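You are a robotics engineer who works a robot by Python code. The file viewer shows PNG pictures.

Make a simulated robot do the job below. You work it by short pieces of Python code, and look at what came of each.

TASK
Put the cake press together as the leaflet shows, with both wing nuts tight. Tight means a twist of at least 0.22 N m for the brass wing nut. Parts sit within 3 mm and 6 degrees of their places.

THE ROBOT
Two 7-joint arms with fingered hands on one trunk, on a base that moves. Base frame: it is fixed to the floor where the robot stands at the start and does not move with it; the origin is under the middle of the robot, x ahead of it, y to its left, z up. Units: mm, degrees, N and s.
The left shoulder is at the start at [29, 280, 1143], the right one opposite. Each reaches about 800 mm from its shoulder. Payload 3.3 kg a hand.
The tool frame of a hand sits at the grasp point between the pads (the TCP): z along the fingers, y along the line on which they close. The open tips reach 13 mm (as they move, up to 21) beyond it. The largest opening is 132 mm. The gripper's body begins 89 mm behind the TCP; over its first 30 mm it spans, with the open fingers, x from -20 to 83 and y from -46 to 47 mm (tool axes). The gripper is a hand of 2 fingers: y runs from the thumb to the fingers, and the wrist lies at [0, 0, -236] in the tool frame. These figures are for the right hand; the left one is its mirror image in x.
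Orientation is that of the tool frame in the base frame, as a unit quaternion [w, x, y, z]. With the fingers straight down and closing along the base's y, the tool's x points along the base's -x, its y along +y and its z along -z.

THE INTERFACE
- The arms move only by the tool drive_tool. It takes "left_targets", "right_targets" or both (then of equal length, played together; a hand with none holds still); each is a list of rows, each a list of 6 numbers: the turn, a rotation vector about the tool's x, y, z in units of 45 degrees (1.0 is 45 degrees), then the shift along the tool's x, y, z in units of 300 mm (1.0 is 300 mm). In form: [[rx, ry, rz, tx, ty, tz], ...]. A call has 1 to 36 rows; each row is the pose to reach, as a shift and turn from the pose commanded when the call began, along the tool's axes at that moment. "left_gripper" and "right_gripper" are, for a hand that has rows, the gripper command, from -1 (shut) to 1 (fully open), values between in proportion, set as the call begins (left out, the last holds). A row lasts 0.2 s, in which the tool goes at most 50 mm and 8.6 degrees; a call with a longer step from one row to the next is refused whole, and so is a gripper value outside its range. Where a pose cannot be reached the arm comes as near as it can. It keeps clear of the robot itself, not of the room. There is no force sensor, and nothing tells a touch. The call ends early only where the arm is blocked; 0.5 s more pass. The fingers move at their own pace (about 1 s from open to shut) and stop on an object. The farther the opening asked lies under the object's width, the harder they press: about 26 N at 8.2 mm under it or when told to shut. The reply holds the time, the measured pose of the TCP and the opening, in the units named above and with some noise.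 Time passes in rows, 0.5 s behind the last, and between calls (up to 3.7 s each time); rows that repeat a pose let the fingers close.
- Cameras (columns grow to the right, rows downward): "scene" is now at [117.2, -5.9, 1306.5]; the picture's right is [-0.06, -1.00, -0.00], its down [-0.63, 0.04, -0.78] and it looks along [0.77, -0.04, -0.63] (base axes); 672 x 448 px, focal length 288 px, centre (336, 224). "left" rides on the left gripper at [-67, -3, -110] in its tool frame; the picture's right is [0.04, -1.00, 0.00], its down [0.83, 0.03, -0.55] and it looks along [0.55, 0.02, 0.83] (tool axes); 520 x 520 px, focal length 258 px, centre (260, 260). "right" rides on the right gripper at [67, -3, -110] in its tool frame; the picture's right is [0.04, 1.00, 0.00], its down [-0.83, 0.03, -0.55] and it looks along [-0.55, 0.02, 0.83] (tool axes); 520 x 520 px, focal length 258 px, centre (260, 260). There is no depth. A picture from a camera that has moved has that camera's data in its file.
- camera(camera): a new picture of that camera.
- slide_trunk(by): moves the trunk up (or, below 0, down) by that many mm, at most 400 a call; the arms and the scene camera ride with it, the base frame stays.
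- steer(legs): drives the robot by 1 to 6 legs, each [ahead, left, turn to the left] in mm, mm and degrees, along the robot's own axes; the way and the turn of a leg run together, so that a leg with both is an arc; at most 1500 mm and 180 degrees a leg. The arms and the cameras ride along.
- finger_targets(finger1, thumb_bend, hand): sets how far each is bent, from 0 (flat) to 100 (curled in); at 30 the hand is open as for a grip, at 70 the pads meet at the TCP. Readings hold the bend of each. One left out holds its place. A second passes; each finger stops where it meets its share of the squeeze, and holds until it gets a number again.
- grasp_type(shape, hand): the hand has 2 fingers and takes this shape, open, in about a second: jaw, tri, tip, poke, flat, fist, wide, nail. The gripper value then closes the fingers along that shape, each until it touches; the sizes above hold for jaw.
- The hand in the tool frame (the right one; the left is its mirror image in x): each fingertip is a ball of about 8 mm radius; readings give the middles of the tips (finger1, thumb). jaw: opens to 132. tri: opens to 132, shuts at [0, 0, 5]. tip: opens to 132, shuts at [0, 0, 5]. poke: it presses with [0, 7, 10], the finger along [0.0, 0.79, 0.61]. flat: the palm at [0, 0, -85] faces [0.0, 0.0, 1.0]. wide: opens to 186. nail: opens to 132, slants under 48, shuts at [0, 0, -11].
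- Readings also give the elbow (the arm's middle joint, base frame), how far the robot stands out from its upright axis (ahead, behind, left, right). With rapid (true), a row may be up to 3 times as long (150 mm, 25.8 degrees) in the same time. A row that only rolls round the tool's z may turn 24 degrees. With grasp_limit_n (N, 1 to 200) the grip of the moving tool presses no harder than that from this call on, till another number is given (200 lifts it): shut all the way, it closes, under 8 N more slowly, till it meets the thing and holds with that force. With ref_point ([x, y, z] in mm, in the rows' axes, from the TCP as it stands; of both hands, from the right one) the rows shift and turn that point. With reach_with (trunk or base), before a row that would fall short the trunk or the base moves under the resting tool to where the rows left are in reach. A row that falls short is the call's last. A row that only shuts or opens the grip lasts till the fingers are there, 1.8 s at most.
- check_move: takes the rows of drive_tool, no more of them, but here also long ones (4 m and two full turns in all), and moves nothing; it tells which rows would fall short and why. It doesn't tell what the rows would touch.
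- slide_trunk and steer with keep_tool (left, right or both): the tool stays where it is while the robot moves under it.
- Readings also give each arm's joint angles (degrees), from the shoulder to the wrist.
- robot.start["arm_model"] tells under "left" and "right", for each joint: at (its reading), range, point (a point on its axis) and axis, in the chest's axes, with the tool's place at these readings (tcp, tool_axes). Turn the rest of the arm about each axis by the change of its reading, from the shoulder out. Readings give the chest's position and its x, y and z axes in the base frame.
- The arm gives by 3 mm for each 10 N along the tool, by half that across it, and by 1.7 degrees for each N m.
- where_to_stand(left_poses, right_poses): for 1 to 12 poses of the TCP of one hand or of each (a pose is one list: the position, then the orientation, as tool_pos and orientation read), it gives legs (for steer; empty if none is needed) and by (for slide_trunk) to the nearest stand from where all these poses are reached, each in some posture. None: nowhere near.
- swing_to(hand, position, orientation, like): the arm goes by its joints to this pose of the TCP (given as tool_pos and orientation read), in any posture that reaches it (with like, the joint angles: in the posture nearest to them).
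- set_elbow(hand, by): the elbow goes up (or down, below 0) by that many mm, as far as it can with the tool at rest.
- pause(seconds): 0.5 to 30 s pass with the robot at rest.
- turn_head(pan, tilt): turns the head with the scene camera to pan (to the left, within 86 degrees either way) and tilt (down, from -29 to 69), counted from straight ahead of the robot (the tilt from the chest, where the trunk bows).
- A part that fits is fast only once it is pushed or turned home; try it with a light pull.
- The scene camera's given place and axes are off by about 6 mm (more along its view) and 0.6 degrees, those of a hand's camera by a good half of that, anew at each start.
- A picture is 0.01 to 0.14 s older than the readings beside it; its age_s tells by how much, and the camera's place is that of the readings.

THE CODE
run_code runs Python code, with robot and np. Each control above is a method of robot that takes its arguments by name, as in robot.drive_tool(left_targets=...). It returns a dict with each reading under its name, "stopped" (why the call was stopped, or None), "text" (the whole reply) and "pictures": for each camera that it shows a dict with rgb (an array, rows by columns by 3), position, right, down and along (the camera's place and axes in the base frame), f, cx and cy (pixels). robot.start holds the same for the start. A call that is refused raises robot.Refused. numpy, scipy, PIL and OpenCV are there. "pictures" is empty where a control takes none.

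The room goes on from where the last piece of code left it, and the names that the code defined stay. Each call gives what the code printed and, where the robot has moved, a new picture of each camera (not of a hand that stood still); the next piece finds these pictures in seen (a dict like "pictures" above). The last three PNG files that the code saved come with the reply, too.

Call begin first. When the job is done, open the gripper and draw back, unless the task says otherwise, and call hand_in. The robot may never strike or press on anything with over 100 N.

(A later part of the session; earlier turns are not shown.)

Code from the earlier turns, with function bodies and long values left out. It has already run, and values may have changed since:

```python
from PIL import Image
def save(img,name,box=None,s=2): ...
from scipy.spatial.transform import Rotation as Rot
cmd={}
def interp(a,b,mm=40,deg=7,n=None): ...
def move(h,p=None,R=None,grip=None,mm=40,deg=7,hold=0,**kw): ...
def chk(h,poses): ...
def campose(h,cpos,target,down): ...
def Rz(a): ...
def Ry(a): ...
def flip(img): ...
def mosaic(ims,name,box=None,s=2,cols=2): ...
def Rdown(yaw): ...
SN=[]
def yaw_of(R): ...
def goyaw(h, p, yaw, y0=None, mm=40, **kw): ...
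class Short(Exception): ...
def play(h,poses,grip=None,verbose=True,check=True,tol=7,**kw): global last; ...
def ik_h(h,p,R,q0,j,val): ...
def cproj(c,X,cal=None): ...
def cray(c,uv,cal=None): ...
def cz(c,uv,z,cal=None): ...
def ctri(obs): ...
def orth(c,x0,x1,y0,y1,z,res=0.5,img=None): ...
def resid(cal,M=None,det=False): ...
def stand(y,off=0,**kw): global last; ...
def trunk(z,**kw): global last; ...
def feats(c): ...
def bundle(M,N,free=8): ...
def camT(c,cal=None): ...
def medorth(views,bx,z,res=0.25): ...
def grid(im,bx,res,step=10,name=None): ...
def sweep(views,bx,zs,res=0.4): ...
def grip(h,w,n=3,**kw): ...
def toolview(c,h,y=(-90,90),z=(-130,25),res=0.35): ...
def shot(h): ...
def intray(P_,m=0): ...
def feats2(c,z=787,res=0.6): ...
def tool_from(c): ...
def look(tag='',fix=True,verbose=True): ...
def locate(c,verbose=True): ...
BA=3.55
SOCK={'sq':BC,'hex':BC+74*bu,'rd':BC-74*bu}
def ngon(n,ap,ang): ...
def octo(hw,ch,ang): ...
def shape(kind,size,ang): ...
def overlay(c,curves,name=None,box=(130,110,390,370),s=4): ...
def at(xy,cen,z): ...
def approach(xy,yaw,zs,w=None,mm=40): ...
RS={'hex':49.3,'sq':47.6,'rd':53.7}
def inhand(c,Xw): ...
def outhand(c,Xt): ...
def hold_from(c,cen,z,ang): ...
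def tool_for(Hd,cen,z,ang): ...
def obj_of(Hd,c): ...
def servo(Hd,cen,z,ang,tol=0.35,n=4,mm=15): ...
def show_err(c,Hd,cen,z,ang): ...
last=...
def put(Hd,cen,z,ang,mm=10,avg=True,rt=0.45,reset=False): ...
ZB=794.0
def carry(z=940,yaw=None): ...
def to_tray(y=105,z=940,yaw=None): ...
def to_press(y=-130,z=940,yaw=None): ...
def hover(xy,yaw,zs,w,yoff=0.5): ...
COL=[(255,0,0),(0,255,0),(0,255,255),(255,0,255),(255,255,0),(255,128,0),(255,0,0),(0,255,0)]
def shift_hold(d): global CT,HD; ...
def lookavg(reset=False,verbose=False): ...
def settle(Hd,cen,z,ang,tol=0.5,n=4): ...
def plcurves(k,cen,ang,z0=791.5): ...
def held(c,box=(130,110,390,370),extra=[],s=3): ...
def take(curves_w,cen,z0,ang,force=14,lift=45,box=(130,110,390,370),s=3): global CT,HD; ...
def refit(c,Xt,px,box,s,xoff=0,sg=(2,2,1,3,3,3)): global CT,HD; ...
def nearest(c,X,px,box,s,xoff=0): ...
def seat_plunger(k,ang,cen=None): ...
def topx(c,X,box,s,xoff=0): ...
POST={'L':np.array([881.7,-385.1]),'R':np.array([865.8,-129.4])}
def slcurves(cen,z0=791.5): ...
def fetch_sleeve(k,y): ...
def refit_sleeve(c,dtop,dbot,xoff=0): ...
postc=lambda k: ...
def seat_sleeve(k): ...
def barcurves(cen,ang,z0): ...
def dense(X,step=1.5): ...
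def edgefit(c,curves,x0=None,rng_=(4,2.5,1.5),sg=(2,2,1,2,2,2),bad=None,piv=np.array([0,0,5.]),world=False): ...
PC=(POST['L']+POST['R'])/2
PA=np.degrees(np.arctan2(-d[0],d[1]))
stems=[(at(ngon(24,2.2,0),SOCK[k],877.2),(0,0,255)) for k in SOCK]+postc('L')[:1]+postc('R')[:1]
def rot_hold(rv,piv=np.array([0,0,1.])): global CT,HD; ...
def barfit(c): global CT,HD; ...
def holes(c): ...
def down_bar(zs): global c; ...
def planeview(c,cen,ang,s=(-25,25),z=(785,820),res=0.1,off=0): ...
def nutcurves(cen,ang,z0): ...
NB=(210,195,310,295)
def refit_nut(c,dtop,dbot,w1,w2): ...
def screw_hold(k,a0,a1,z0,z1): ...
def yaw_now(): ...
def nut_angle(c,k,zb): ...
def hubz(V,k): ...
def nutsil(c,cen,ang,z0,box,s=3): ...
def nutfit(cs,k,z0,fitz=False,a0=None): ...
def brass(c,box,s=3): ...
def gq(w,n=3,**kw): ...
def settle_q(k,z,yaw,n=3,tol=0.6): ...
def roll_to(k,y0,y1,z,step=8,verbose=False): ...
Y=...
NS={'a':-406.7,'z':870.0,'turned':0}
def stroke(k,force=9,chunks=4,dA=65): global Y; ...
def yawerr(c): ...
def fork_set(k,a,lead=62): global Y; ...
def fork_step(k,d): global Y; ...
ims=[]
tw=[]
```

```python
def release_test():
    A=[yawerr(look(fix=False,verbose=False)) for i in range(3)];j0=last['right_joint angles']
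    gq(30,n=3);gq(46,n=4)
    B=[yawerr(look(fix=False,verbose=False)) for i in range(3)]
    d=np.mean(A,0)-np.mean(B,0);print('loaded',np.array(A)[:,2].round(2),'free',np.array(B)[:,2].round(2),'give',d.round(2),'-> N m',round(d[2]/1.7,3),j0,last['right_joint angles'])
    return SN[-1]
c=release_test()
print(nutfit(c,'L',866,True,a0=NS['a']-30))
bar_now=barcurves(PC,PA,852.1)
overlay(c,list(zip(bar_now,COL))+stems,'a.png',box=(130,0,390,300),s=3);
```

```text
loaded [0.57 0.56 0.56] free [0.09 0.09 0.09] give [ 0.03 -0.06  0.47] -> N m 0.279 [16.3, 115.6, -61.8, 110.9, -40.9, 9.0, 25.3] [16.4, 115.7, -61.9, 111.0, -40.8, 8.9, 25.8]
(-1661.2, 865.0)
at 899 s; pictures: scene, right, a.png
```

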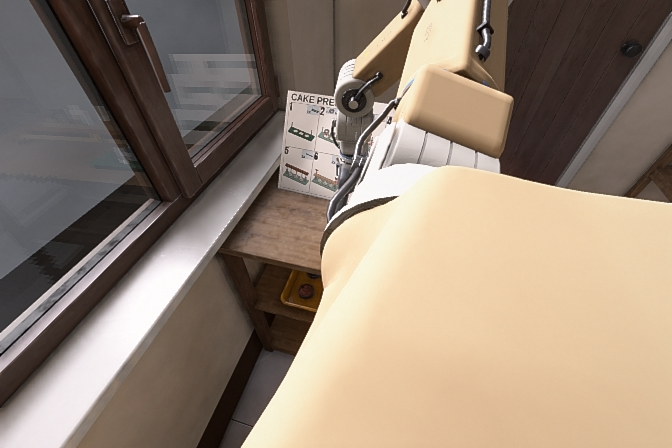

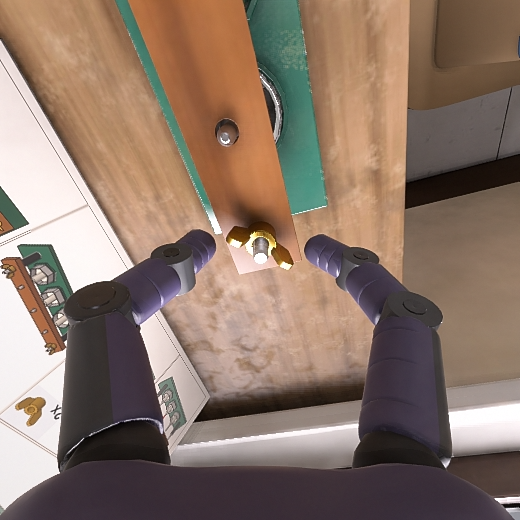

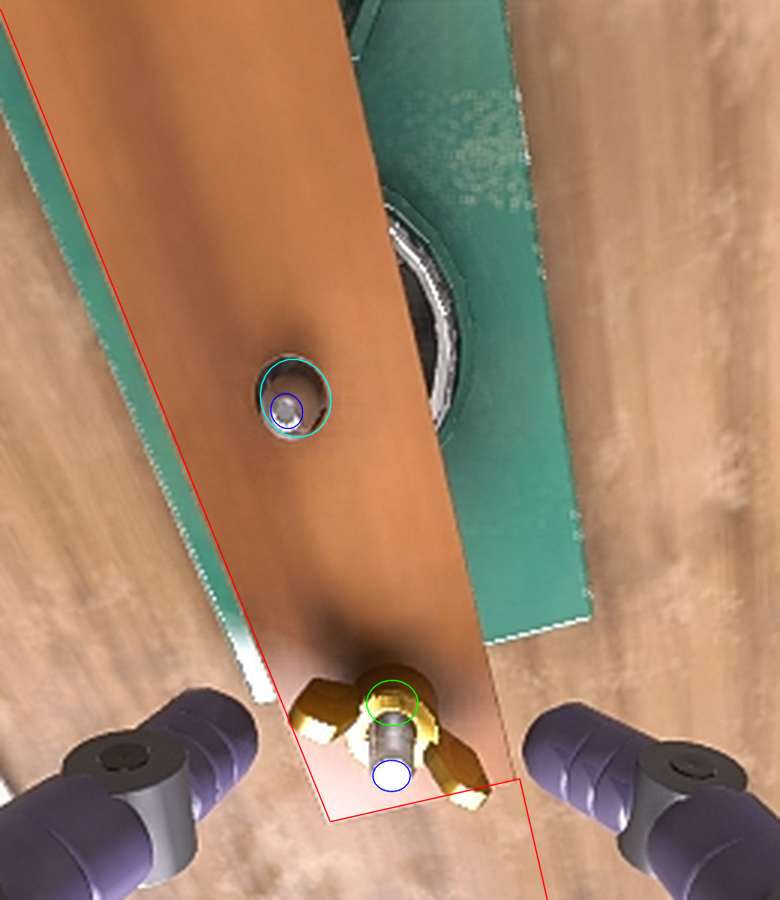

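```python
NS['a']=-1661.2
c=fork_set('L',NS['a'],lead=58)
Y0=Y
for d in (20,8,8,4,4): c=fork_step('L',d)
c=release_test();a,z=nutfit(c,'L',866,True,a0=NS['a']-30);print('nut L now',a,z);NSL=dict(a=a)
```

```text
fork at 286.79999999999995 [0.17 0.33 0.23] [ 0.02 -0.02 -0.03] 16.2 (-1660.7, 866.0)
yaw 266.8 nut -1661.7 lead 38.5 twist [-0.13  0.09  0.32] pos [ 0.34  0.05 -0.15] w 16.3 J7 14.5 [[-0.4, 16.7, 5.8], [0.2, -17.7, 4.6]]
yaw 258.8 nut -1661.7 lead 30.5 twist [-0.06  0.37  0.47] pos [-0.14 -0.3  -0.15] w 19.1 J7 22.2 [[0.7, 16.8, 4.9], [0.3, -18.1, 5.0]]
yaw 250.8 nut -1670.7 lead 31.5 twist [-0.05  0.06  0.77] pos [ 0.16 -0.18 -0.28] w 18.5 J7 29.4 [[0.7, 16.8, 4.9], [0.2, -17.2, 4.4]]
yaw 246.8 nut -1673.7 lead 30.5 twist [0.18 0.   1.07] pos [ 0.13 -0.3  -0.34] w 18.6 J7 33.0 [[0.7, 16.8, 4.9], [0.2, -17.2, 4.4]]
yaw 242.8 nut -1682.7 lead 35.5 twist [-0.19  0.12  1.05] pos [ 0.05 -0.43 -0.28] w 18.6 J7 37.0 [[0.7, 16.8, 4.9], [0.2, -17.2, 4.4]]
loaded [1.06 1.05 1.05] free [0.31 0.31 0.29] give [0.05 0.01 0.75] -> N m 0.439 [18.3, 115.4, -62.9, 110.8, -41.6, 8.9, 37.0] [18.4, 115.5, -63.0, 110.8, -41.5, 9.0, 37.6]
nut L now -1673.2 864.2
at 915 s; pictures: scene, right
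```

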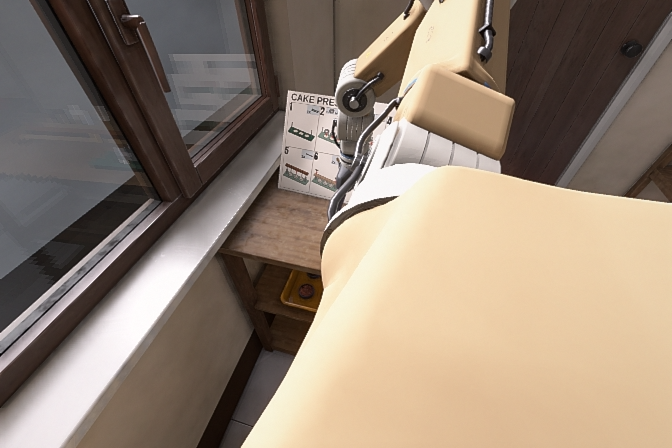

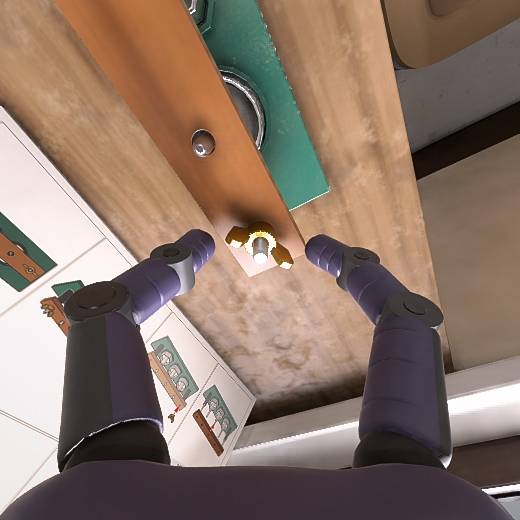

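```python
move('right',np.r_[POST['L'],935],verbose=False,mm=15)
carry(935);stand(-10,186)
goyaw('right',[POST['R'][0],POST['R'][1],930],300,verbose=False);lookavg(True);Y=300
move('right',np.r_[POST['R'],905],verbose=False);c=lookavg()
NS={'a':nutfit(c,'R',866,a0=-1095.5-30)[0]};print(NS)
c=fork_set('R',NS['a'],lead=62)
tw=[]
for d in (5,5,5,5,10,8,8,8,8,6,5,4,4,4,4,4):
    c=fork_step('R',d);tw.append(yawerr(c)[2])
    if len(tw)>5 and np.mean(tw[-2:])-np.mean(tw[:4])>0.5: break
c=release_test();a,z=nutfit(c,'R',866,True,a0=NS['a']-30);print('nut R now',a,z);NS['a']=a
```

```text
stopped: None | t 918.9 | base [1462.6, -8.1, -85.8] | chest [1457.2, -16.0, 1231.8] | out [325.0, 290.0, 372.0, 659.0]
{'a': -1096.0}
fork at 316.0 [ 0.11 -0.17 -0.06] [ 0.01 -0.02 -0.  ] 17.1 (-1096.5, 866.0)
yaw 311.0 nut -1096.5 lead 57.5 twist [-0.25 -0.31  0.21] pos [-0.02 -0.58  0.1 ] w 17.0 J7 -34.9 [[0.2, 17.1, 5.0], [0.2, -17.3, 5.1]]
yaw 306.0 nut -1096.0 lead 52.0 twist [-0.06 -0.46  0.46] pos [-0.18 -0.63 -0.03] w 17.0 J7 -30.2 [[0.2, 17.1, 5.0], [0.2, -17.3, 5.1]]
yaw 301.0 nut -1096.0 lead 47.0 twist [-0.03 -0.19  0.29] pos [-0.27 -0.7   0.39] w 17.0 J7 -25.1 [[0.2, 17.1, 5.0], [0.2, -17.3, 5.1]]
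yaw 296.0 nut -1095.5 lead 41.5 twist [ 0.1  -0.4   0.45] pos [-0.35 -0.95  0.35] w 17.0 J7 -20.4 [[0.2, 17.1, 5.0], [0.2, -17.3, 5.1]]
yaw 286.0 nut -1095.5 lead 31.5 twist [ 0.09 -0.22  0.53] pos [-0.07 -0.42  0.33] w 16.8 J7 -10.6 [[-0.1, 16.9, 6.1], [0.2, -17.3, 5.1]]
yaw 278.0 nut -1100.5 lead 28.5 twist [-0.09 -0.3   0.47] pos [ 0.09 -0.26  0.24] w 17.2 J7 -2.9 [[-0.1, 16.9, 6.1], [-0.4, -16.6, 5.1]]
yaw 270.0 nut -1168.0 lead 88.0 twist [0.01 0.02 0.72] pos [-0.02 -0.03  0.21] w 16.5 J7 4.8 [[0.0, 17.3, 4.5], [0.1, -17.0, 4.7]]
yaw 262.0 nut -1175.0 lead 87.0 twist [-0.01 -0.36  0.95] pos [ 0.5  -0.14 -0.38] w 17.9 J7 12.2 [[0.0, 17.3, 4.5], [0.0, -17.3, 3.4]]
yaw 254.0 nut -1183.5 lead 87.5 twist [ 0.1  -0.17  0.74] pos [ 0.07 -0.17 -0.05] w 16.9 J7 20.4 [[0.0, 17.3, 4.5], [0.0, -17.5, 5.5]]
yaw 248.0 nut -1134.0 lead 32.0 twist [ 0.09 -0.44  0.63] pos [ 0.18 -0.28  0.06] w 16.7 J7 26.2 [[0.0, 17.3, 4.5], [0.0, -17.5, 5.5]]
yaw 243.0 nut -1140.5 lead 33.5 twist [ 0.07 -0.42  0.79] pos [ 0.15 -0.17  0.08] w 16.9 J7 30.8 [[0.0, 17.3, 4.5], [0.0, -17.5, 5.5]]
yaw 239.0 nut -1142.0 lead 31.0 twist [ 0.01 -0.09  0.94] pos [ 0.05 -0.07  0.21] w 17.3 J7 34.8 [[0.0, 17.3, 4.5], [0.0, -17.5, 5.5]]
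loaded [0.93 0.94 0.92] free [0.22 0.23 0.23] give [-0.06  0.09  0.71] -> N m 0.416 [27.6, 122.8, -82.7, 116.6, -33.2, 7.2, 34.8] [27.7, 122.8, -82.6, 116.6, -33.3, 7.3, 35.3]
nut R now -1138.0 865.8
at 942 s; pictures: scene, right, left
```

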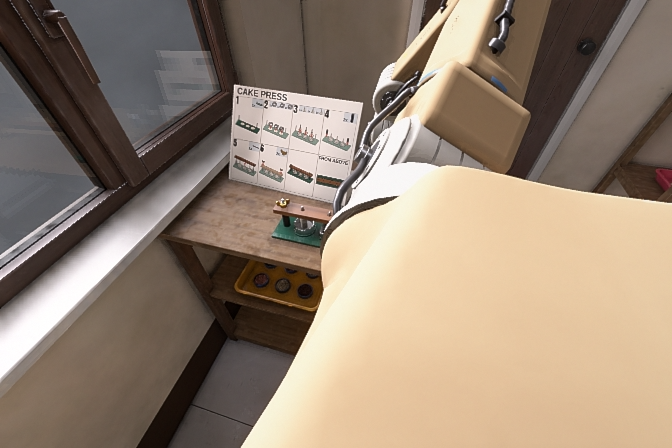

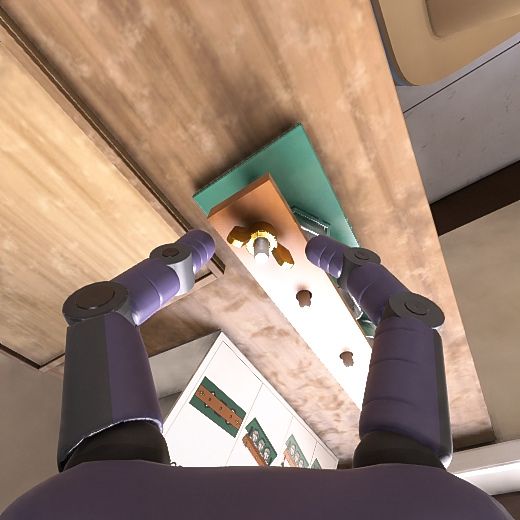

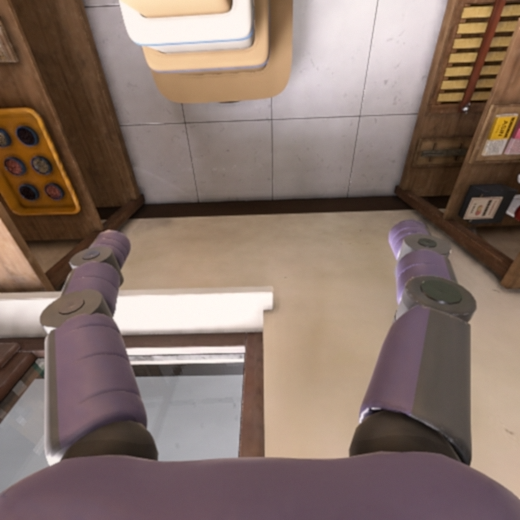

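```python
def proof(k,a):
    global Y
    NS['a']=a;Y1=a+56-90;Y1+=180*np.round((Y-Y1)/180)
    roll_to(k,Y,Y1,886);Y=Y1;lookavg(True);settle_q(k,884.3,Y,n=5,tol=0.3)
    V0=[look(fix=False,verbose=False)];a0=nutfit(V0,k,866,a0=a-30)[0]
    gq(28,n=3);gq(17,n=5,grasp_limit_n=40)
    for d in (16,6,3,2,2): 
        NS['a']=a;c=fork_step(k,d)
    release_test()
    roll_to(k,Y,Y1,884.3);Y=Y1;a1=nutfit([look(fix=False,verbose=False)],k,866,a0=a-30)[0]
    print(k,'nut before/after',a0,a1);return a1
aR=proof('R',-1138.0)
move('right',np.r_[POST['R'],935],verbose=False,mm=15)
carry(935);stand(-200,186)
goyaw('right',[POST['L'][0],POST['L'][1],930],275,verbose=False);lookavg(True);Y=275
move('right',np.r_[POST['L'],900],verbose=False);lookavg()
aL=proof('L',-1673.2)
```

```text
yaw 252.0 nut -1138.0 lead 40.0 twist [ 0.25 -0.01 -0.03] pos [-0.41 -0.71 -0.15] w 17.5 J7 22.5 [[0.3, 16.8, 5.0], [0.5, -16.5, 4.7]]
yaw 246.0 nut -1138.0 lead 34.0 twist [ 0.14 -0.03 -0.18] pos [ 0.38 -0.41 -0.32] w 17.3 J7 28.5 [[0.3, 16.8, 5.0], [0.5, -16.5, 4.7]]
yaw 243.0 nut -1139.0 lead 32.0 twist [ 0.1  -0.14 -0.07] pos [ 0.23 -0.11 -0.21] w 17.4 J7 31.3 [[0.3, 16.8, 5.0], [0.5, -16.5, 4.7]]
yaw 241.0 nut -1143.0 lead 34.0 twist [0.23 0.03 0.04] pos [ 0.24 -0.17 -0.05] w 17.3 J7 33.2 [[0.3, 16.8, 5.0], [1.0, -17.9, 5.2]]
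yaw 239.0 nut -1143.0 lead 32.0 twist [ 0.33 -0.02  0.37] pos [ 0.28 -0.22  0.25] w 16.9 J7 34.9 [[0.3, 16.8, 5.0], [1.0, -17.9, 5.2]]
loaded [0.38 0.37 0.37] free [-0.23 -0.24 -0.23] give [-0.06  0.07  0.61] -> N m 0.358 [27.1, 122.9, -82.4, 117.0, -32.8, 6.7, 34.9] [27.1, 122.8, -82.4, 116.9, -32.9, 6.8, 35.5]
R nut before/after -1138.5 -1138.0
stopped: None | t 959.4 | base [1470.4, -203.7, -85.9] | chest [1469.2, -212.9, 1230.9] | out [326.0, 308.0, 372.0, 663.0]
yaw 256.8 nut -1673.2 lead 40.0 twist [ 0.31 -0.11  0.16] pos [ 0.11 -0.84  0.65] w 16.8 J7 24.4 [[-0.7, 17.3, 5.0], [-0.4, -17.8, 5.4]]
yaw 250.8 nut -1673.7 lead 34.5 twist [ 0.   -0.36  0.04] pos [ 0.58 -0.79  0.11] w 16.9 J7 30.0 [[-0.7, 17.3, 5.0], [-0.4, -17.8, 5.4]]
yaw 247.8 nut -1674.2 lead 32.0 twist [-0.03 -0.24  0.14] pos [ 0.26 -0.63  0.37] w 17.5 J7 32.8 [[-0.5, 17.0, 6.1], [-0.4, -17.8, 5.4]]
yaw 245.8 nut -1676.2 lead 32.0 twist [ 0.03 -0.28  0.4 ] pos [ 0.58 -0.74  0.56] w 17.7 J7 34.6 [[-0.6, 16.2, 5.0], [-0.3, -17.8, 4.7]]
yaw 243.8 nut -1677.7 lead 31.5 twist [ 0.21 -0.3   0.48] pos [ 0.48 -0.8   0.48] w 17.4 J7 36.4 [[-0.6, 16.2, 5.0], [-0.3, -17.8, 4.7]]
loaded [0.48 0.48 0.48] free [0.12 0.11 0.11] give [0.03 0.01 0.37] -> N m 0.217 [19.8, 116.0, -64.8, 111.7, -41.6, 8.7, 36.4] [19.9, 116.0, -64.8, 111.7, -41.6, 8.7, 36.8]
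L nut before/after -1673.2 -1671.7
at 976 s; pictures: scene, right, left
```

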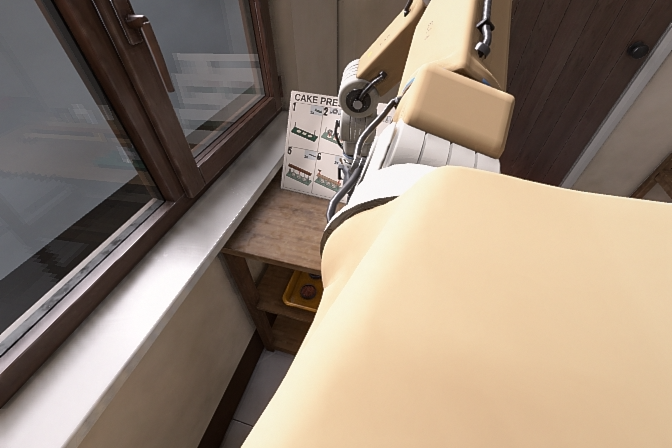

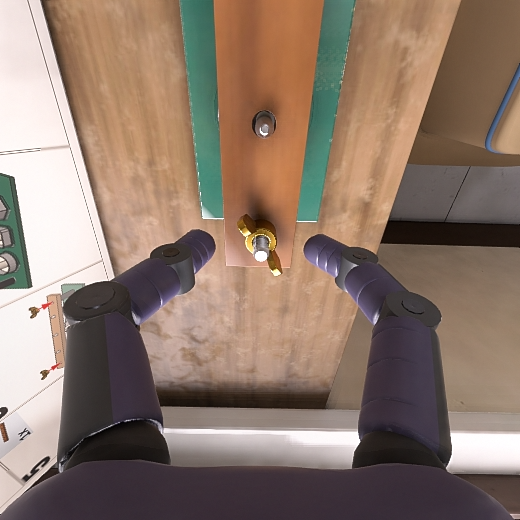

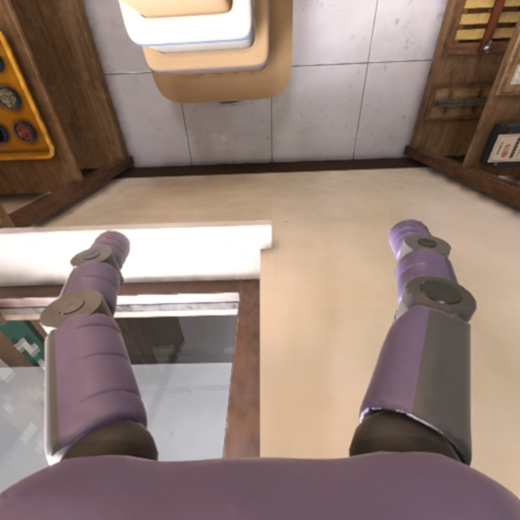

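```python
a=-1673.2
V0=[look(fix=False,verbose=False) for i in range(2)];print([nutfit(v,'L',866,a0=a-30)[0] for v in V0],Y);Y1=Y
lookavg(True);settle_q('L',884.3,Y,n=5,tol=0.3)
gq(28,n=3);gq(17,n=5,grasp_limit_n=40)
for d in (16,6,4,2.5,2):
    NS['a']=a;c=fork_step('L',d)
release_test()
roll_to('L',Y,Y1,884.3);Y=Y1
print([nutfit(look(fix=False,verbose=False),'L',866,a0=a-30)[0] for i in range(2)])
```

```text
[-1672.7, -1672.7] 272.79999999999995
yaw 256.8 nut -1672.7 lead 39.5 twist [ 0.   -0.16 -0.2 ] pos [ 0.22 -0.17  0.12] w 16.8 J7 24.4 [[0.5, 16.7, 4.7], [-0.4, -17.1, 6.2]]
yaw 250.8 nut -1675.2 lead 36.0 twist [ 0.05  0.13 -0.04] pos [-0.31  0.43  0.43] w 17.2 J7 30.0 [[0.1, 17.2, 4.6], [-0.4, -17.1, 6.2]]
yaw 246.8 nut -1674.2 lead 31.0 twist [0.32 0.02 0.14] pos [-0.41  0.29  0.19] w 17.8 J7 33.8 [[-0.7, 18.7, 5.1], [-0.4, -17.1, 6.2]]
yaw 244.3 nut -1676.7 lead 31.0 twist [ 0.01 -0.22  0.22] pos [ 0.15 -0.1   0.22] w 17.9 J7 36.0 [[0.1, 17.0, 4.8], [-0.4, -17.8, 5.0]]
yaw 242.3 nut -1682.2 lead 34.5 twist [ 0.03 -0.3   0.5 ] pos [-0.16  0.23  0.17] w 17.9 J7 37.6 [[-0.1, 17.8, 5.9], [-0.4, -17.8, 5.0]]
loaded [0.48 0.5  0.49] free [-0.04 -0.03 -0.04] give [ 0.03 -0.04  0.53] -> N m 0.31 [20.1, 116.2, -65.5, 111.5, -41.1, 9.0, 37.6] [20.2, 116.2, -65.5, 111.5, -41.1, 9.0, 38.1]
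[-1672.7, -1672.7]
at 990 s; pictures: scene
```

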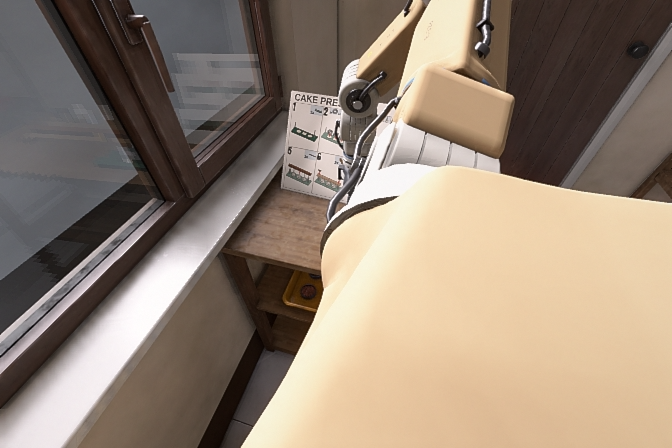

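```python
move('right',np.r_[POST['L'],940],verbose=False,mm=15)
stand(-100,186)
goyaw('right',[860,-260,945],184,verbose=False);cL=look()
bx=(660,780,-480,-200)
Image.fromarray(np.vstack([grid(orth(SN[1],*bx,783,0.25),bx,0.25,20),grid(orth(cL,*bx,783,0.25),bx,0.25,20)])).save('a.png')
```

```text
stopped: None | t 992.4 | base [1466.1, -102.5, -86.1] | chest [1466.2, -109.2, 1232.0] | out [323.0, 290.0, 372.0, 670.0]
locate 962 / 1040 d [ 0.42  0.65  0.12 -0.04  0.07 -0.02]
  tool [ 859.82 -259.76  945.39] vs cmd [-0.18  0.24  0.39] [0.35 0.01 0.04]
at 996 s; pictures: scene, right, left, a.png
```

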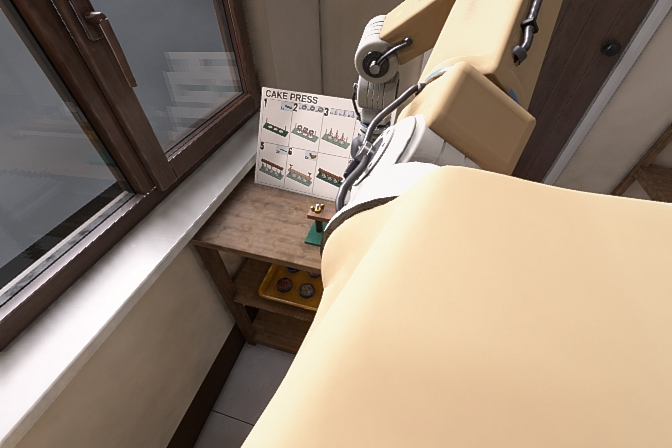

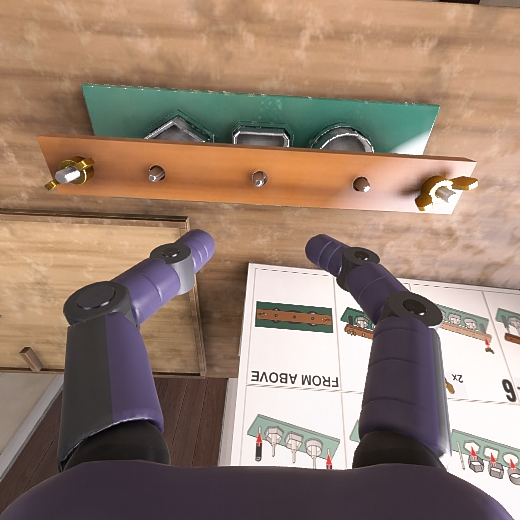

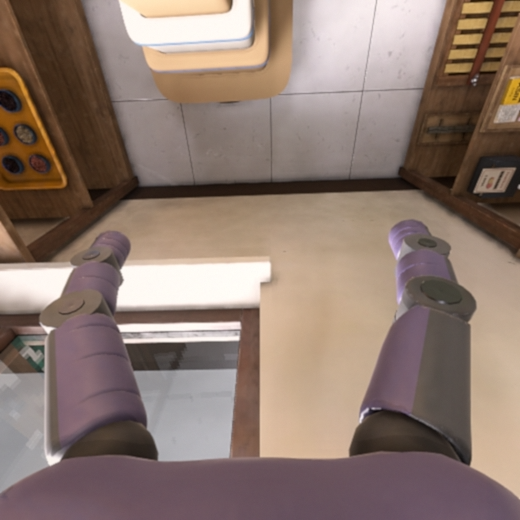

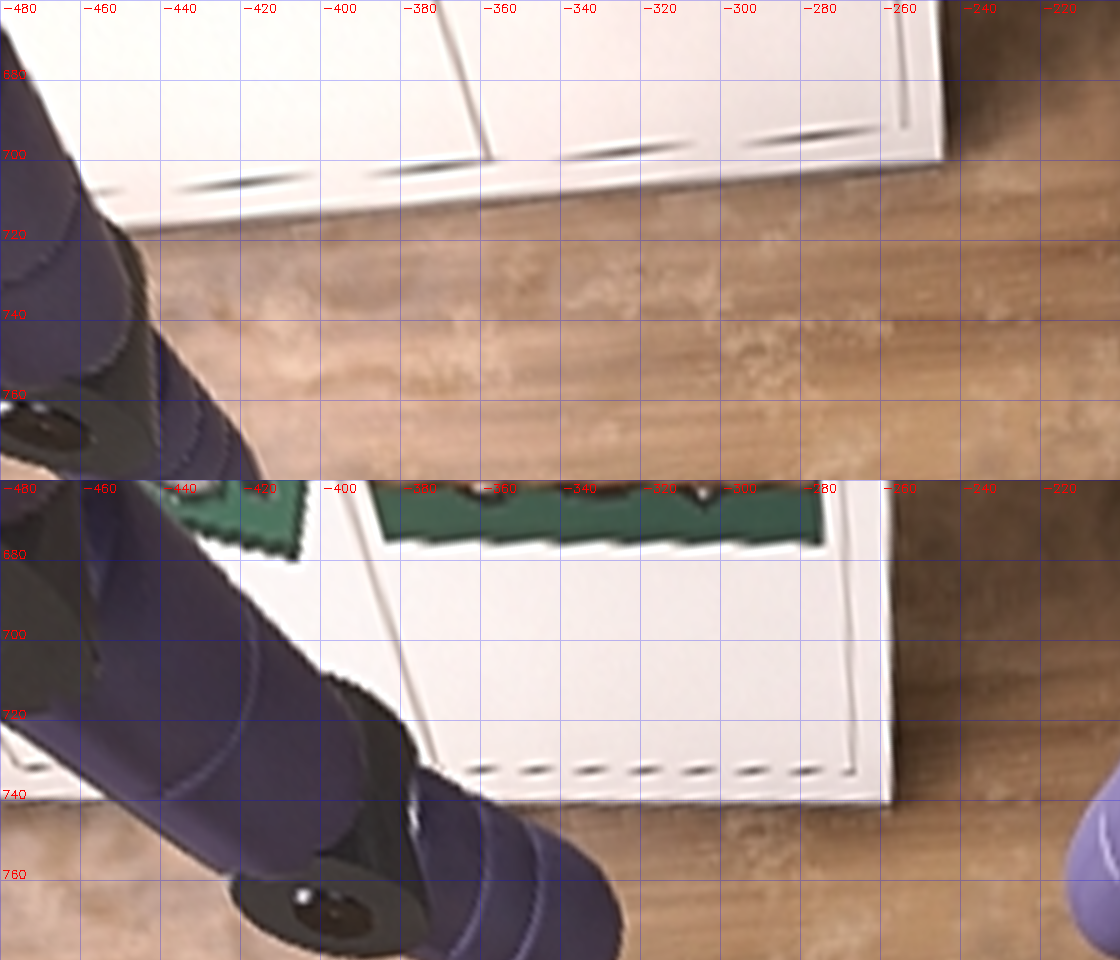

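```python
gq(1,n=6,grasp_limit_n=10)
stand(-140,110)
move('right',[765,-292,945],Rdown(184),verbose=False);look(verbose=False)
move('right',[760,-292,850],Rdown(184),mm=25,verbose=False);look(verbose=False)
move('right',[756,-292,807],mm=12,verbose=False);look()
move('right',[722,-288,807],mm=3);c1=look(fix=False)
bx=(660,780,-480,-200)
grid(orth(c1,*bx,783,0.25),bx,0.25,20,'a.png');
```

```text
stopped: None | t 1000.1 | base [1400.5, -138.9, -85.7] | chest [1395.9, -146.9, 1232.3] | out [324.0, 312.0, 373.0, 653.0]
locate 202 / 252 d [ 0.38 -0.46  0.19  0.09  0.03  0.05]
  tool [ 756.32 -291.23  807.29] vs cmd [0.32 0.77 0.29] [-0.02  0.01  0.02]
right pos [ 721.2 -286.4  806.8] err [-0.8  1.6 -0.2] rot [0.  0.1 0. ] w 0.1 J [29.5, 103.0, -87.9, 83.6, -32.0, 16.7, 80.4]
locate 382 / 465 d [ 0.33 -0.83  0.03  0.11  0.02 -0.  ]
  tool [ 721.32 -288.56  807.25] vs cmd [-0.68 -0.56  0.25] [ 0.01 -0.06 -0.03]
at 1007 s; pictures: scene, right, left, a.png
```

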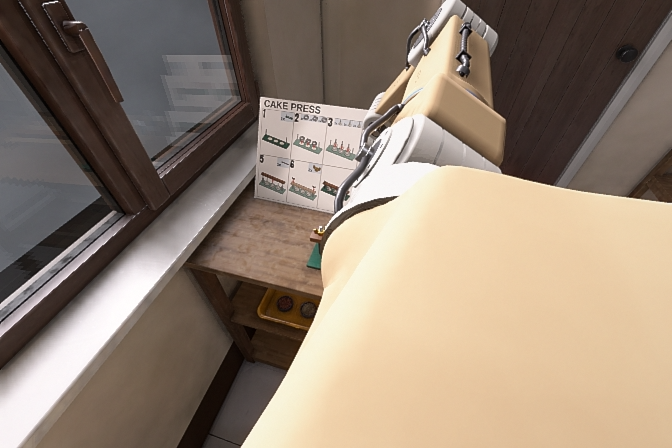

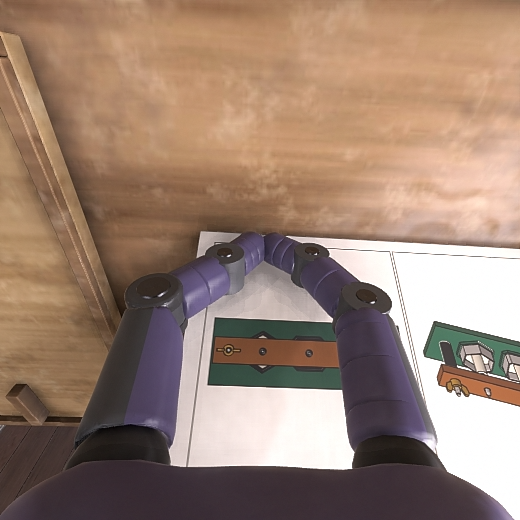

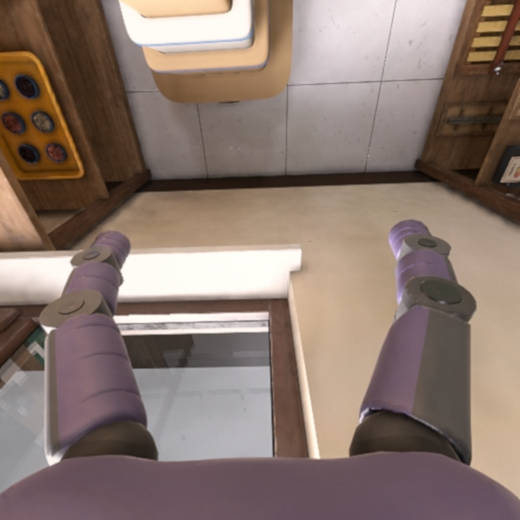

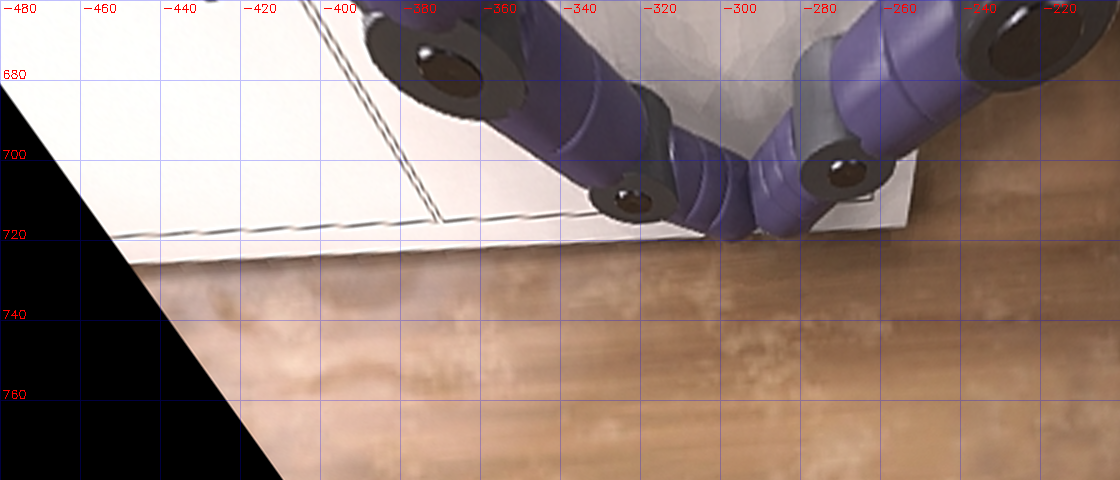

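```python
move('right',[706.5,-280,807],mm=3,verbose=False)
move('right',[735,-282,815],mm=8,verbose=False);move('right',[765,-285,880],mm=20,verbose=False);move('right',[770,-285,945],mm=25,verbose=False)
gq(132,n=5,grasp_limit_n=200)
stand(-110,186)
move('right',[860,-260,945],Rdown(184),verbose=False);cL=look()
top=grid(orth(cL,*bx,783,0.25),bx,0.25,20)
model=list(zip(barcurves(PC,PA,852.1),COL))[:1]+stems+[(at(shape(k,RS[k],BA),SOCK[k],815.8),(255,255,0)) for k in SOCK]+[(X,(0,255,255)) for k in 'LR' for X in slcurves(POST[k],ZB)[1:2]]
Image.fromarray(top).save('a.png')
# low side view from the front
pt,Rt=campose('right',np.array([1075,-245,905.]),[874,-257,830],[0,0,1]);print(pt)
ps=interp(cmd['right'],(np.array([965,-250,945.]),Rdown(184)));ps+=interp(ps[-1],(pt,Rt));print(chk('right',ps))
```

```text
stopped: None | t 1015.2 | base [1464.6, -115.4, -85.9] | chest [1465.7, -118.8, 1231.8] | out [324.0, 298.0, 374.0, 672.0]
locate 1194 / 1287 d [-0.1  -0.38  0.63 -0.01 -0.04 -0.03]
  tool [ 858.31 -260.84  945.73] vs cmd [-1.69 -0.84  0.73] [-0.04  0.17 -0.02]
[ 955.841 -252.074  854.823]
right hand would fall short: row 5, 6, 7, 8, 9 (row 5: joint 4 at its end (1 is at the shoulder); short by 15.0 mm and 6.0 degrees; the last pose is in reach with the trunk moved by 50.0 mm; with reach_with the robot looks for a place from which the rows are in reach)
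right fingertips at the last pose, as now bent (base frame): [[955.0, -325.0, 852.0], [951.0, -176.0, 848.0]]
at 1016 s; pictures: scene, right, left, a.png
```

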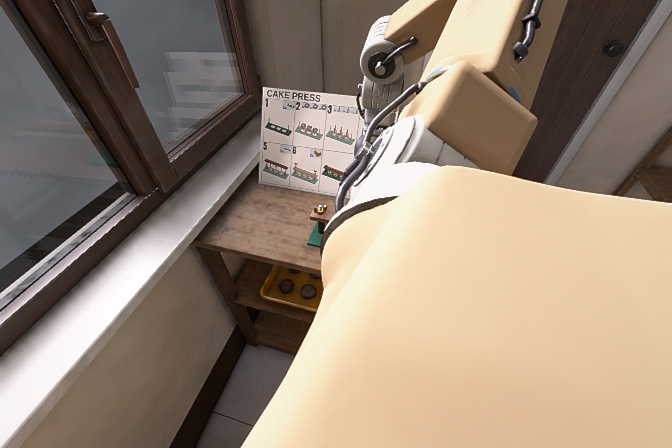

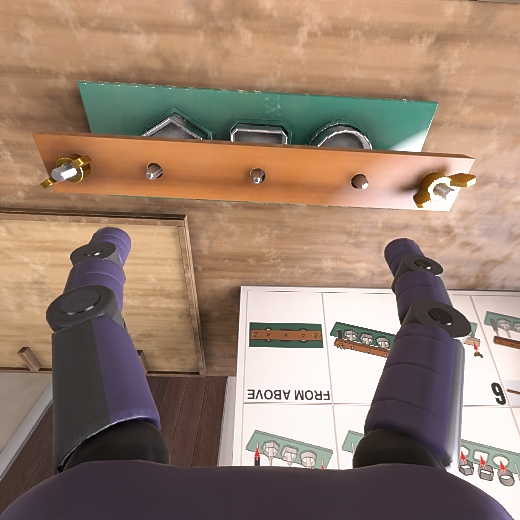

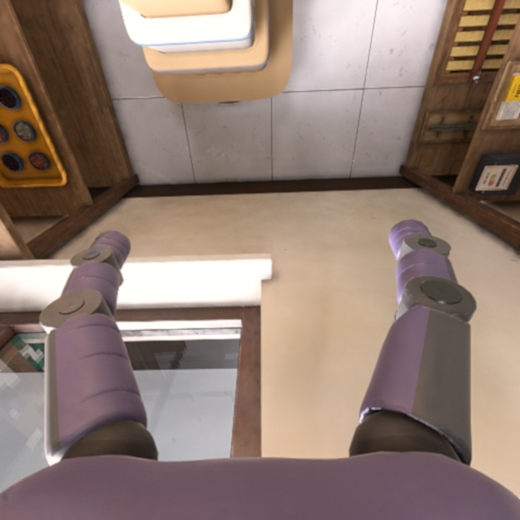

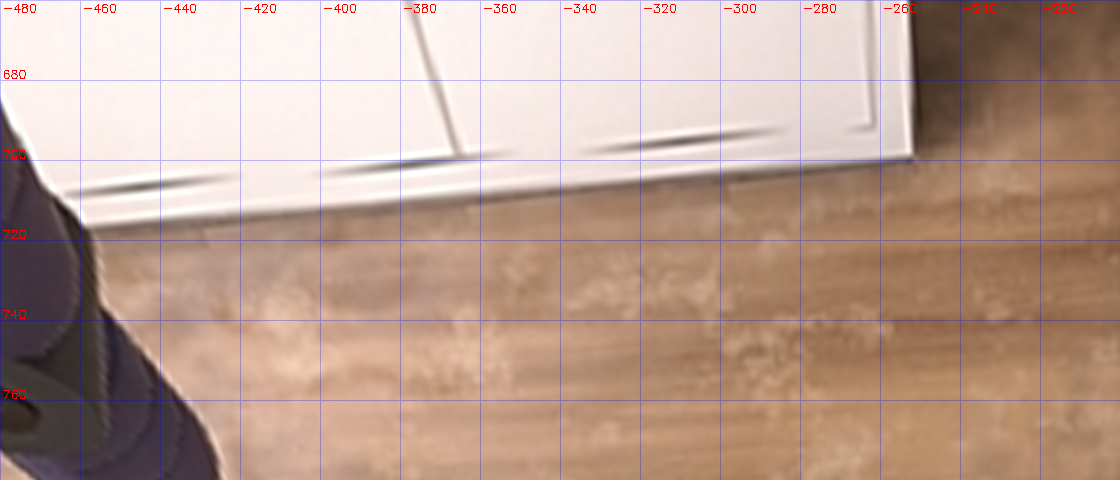

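```python
move('right',[950,-262,945],Rdown(184),verbose=False)
move('right',[962,-262,845],Rdown(184),mm=20,verbose=False);cS=look()
ov=overlay(cS,model,box=(0,200,520,440),s=3)
pl=np.array(Image.fromarray(cS['rgb']).crop((0,200,520,440)).resize((1560,720),Image.LANCZOS))
Image.fromarray(np.vstack([flip(pl),flip(ov)])).save('a.png')
move('right',[950,-262,945],Rdown(184),mm=25,verbose=False)
```

```text
locate 295 / 323 d [ 0.63 -0.56  0.03  0.01  0.02 -0.06]
  tool [ 962.18 -262.79  844.37] vs cmd [ 0.18 -0.79 -0.63] [ 0.2  -0.29  0.02]
at 1020 s; pictures: scene, right, a.png
```

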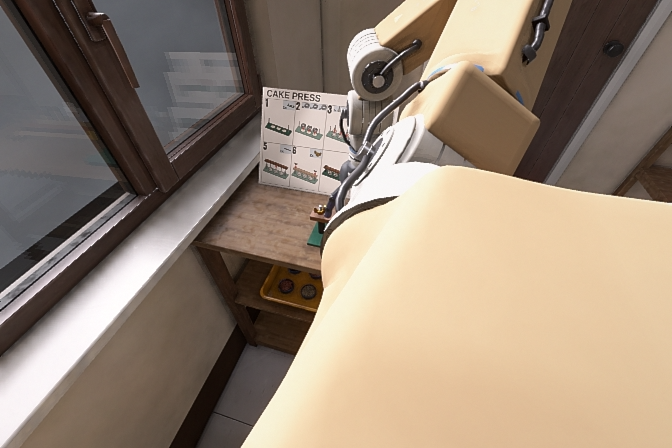

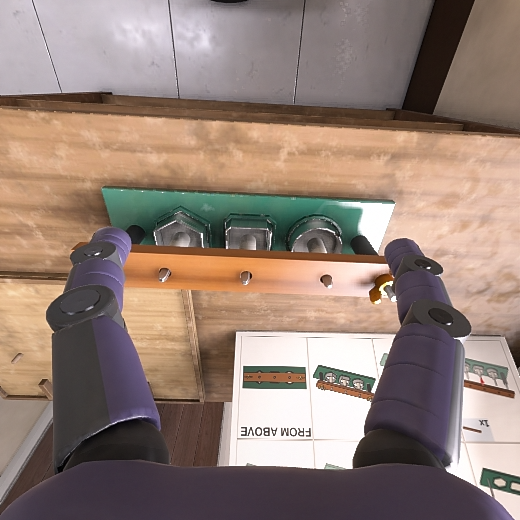

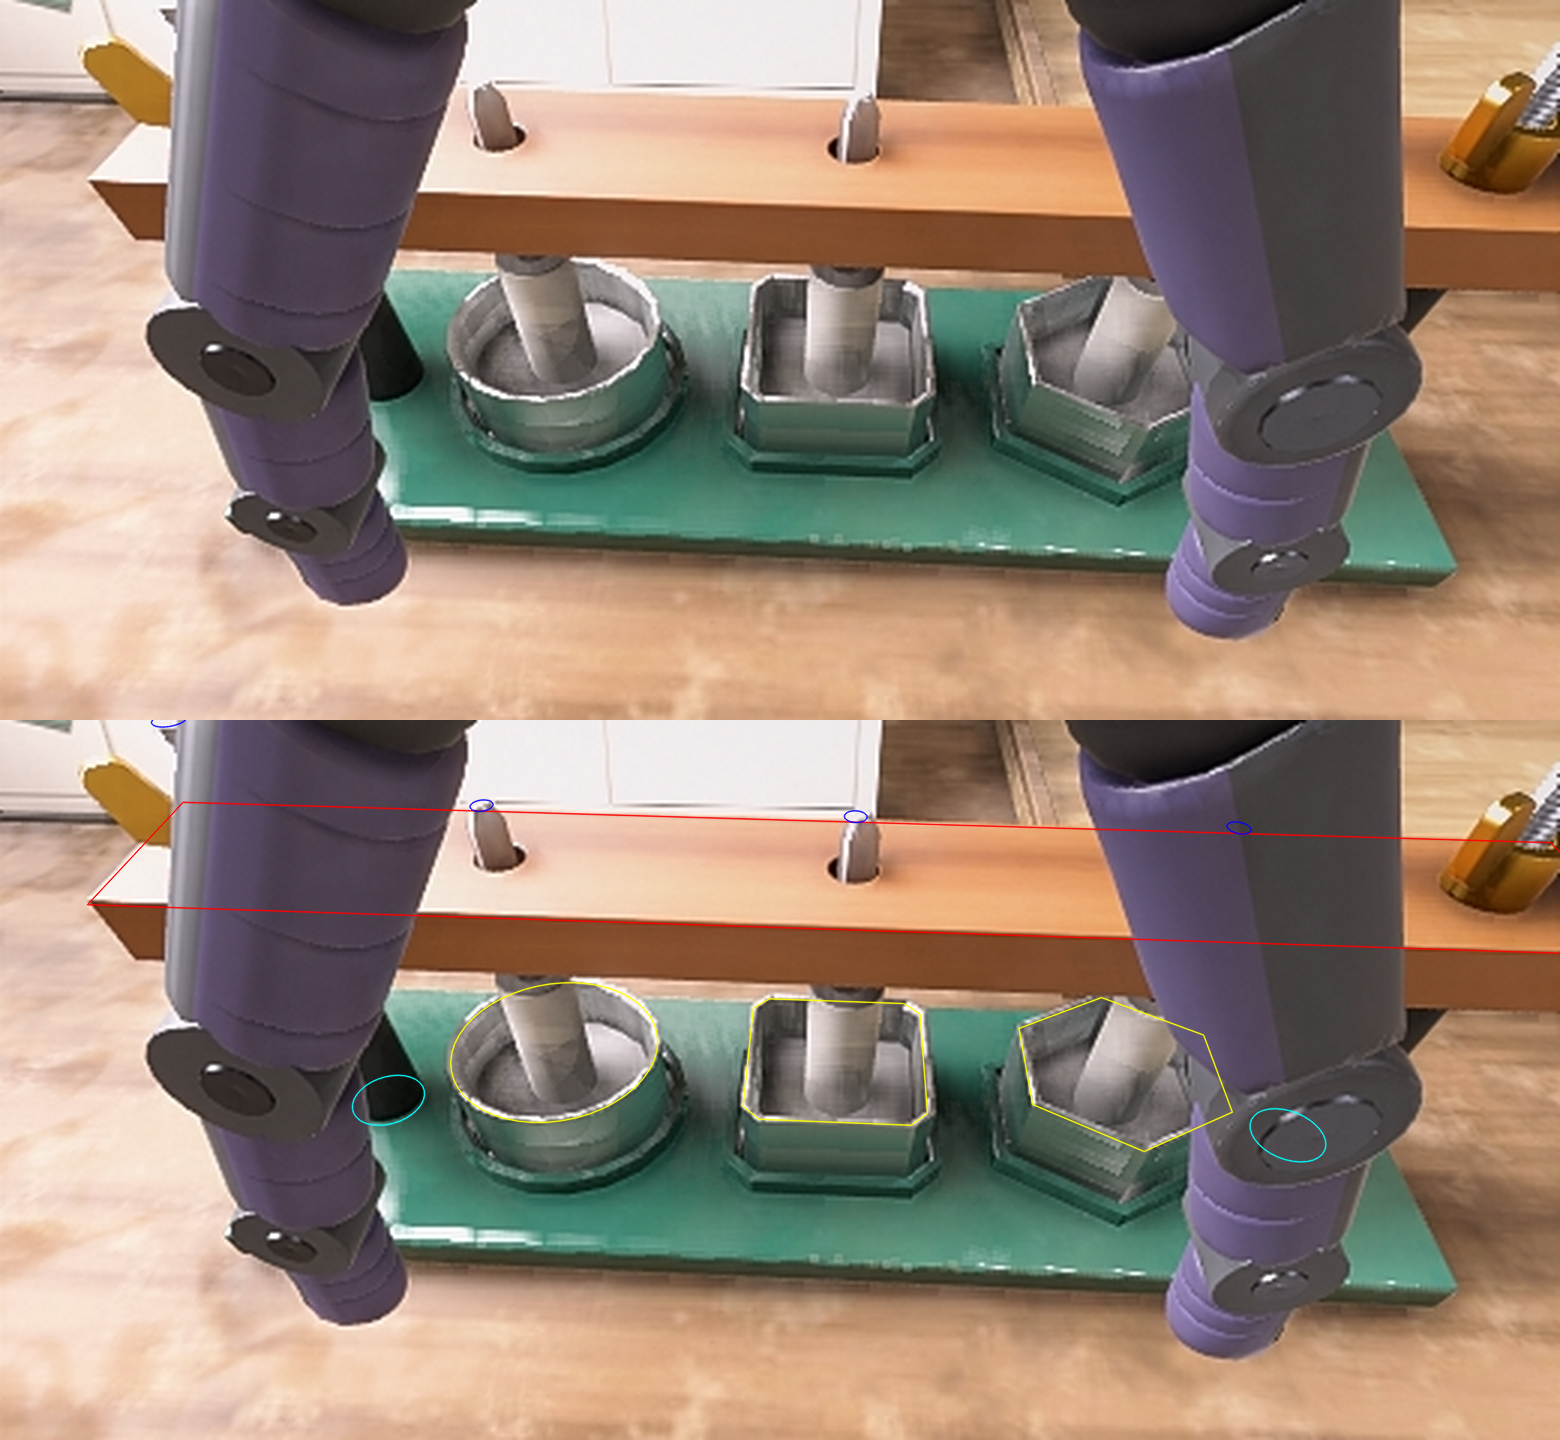

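```python
move('right',[880,-270,950],Rdown(220),verbose=False)
trunk(1330)
stand(130,60)
last=robot.turn_head(pan=-62,tilt=48);print(last['right_tool_pos'],last['right_width'],last['left_width'])
c=shot('scene');save(c['rgb'],'a.png',(170,80,400,330),4)
```

```text
stopped: None | t 1024.1 | base [1464.4, -115.5, -85.9] | chest [1463.2, -117.2, 1330.9] | out [326.0, 299.0, 370.0, 653.0]
stopped: None | t 1026.8 | base [1330.7, 137.2, -85.9] | chest [1327.7, 130.8, 1330.1] | out [325.0, 304.0, 371.0, 652.0]
[745.2, -19.1, 1048.8] 131.3 132.1
at 1028 s; pictures: scene, right, left, a.png
```

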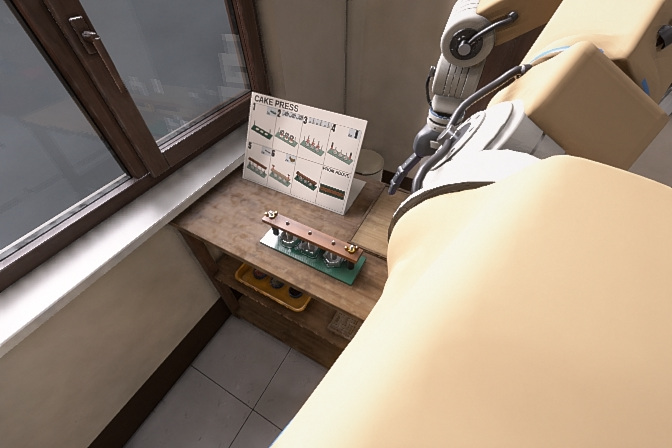

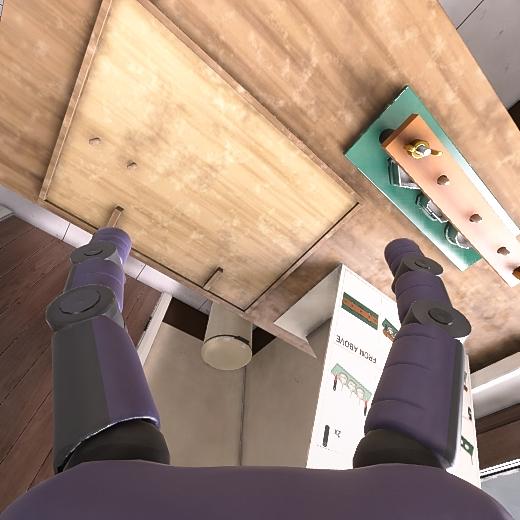

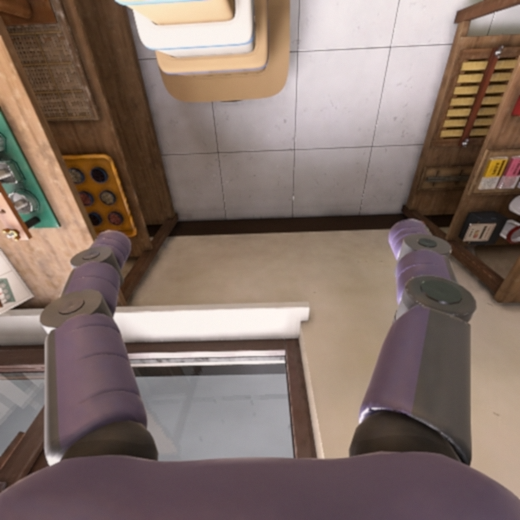

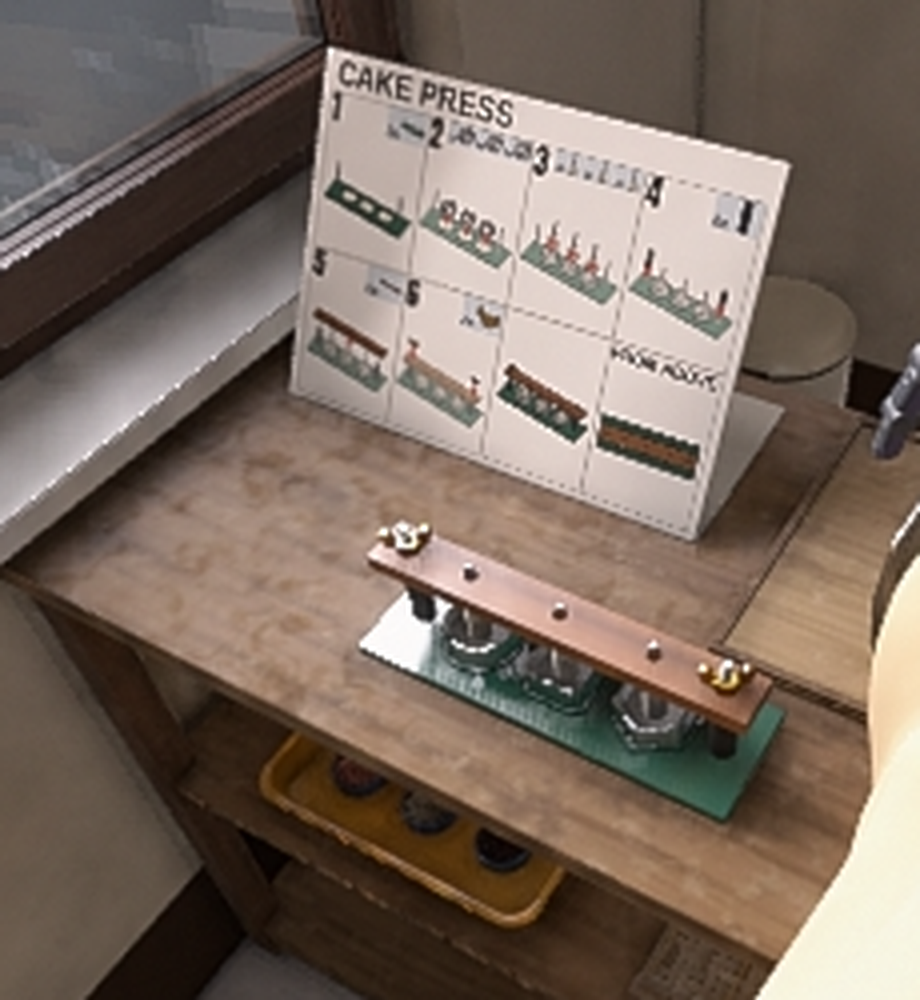

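Request:
hand_in()

```text
Handed in.
```

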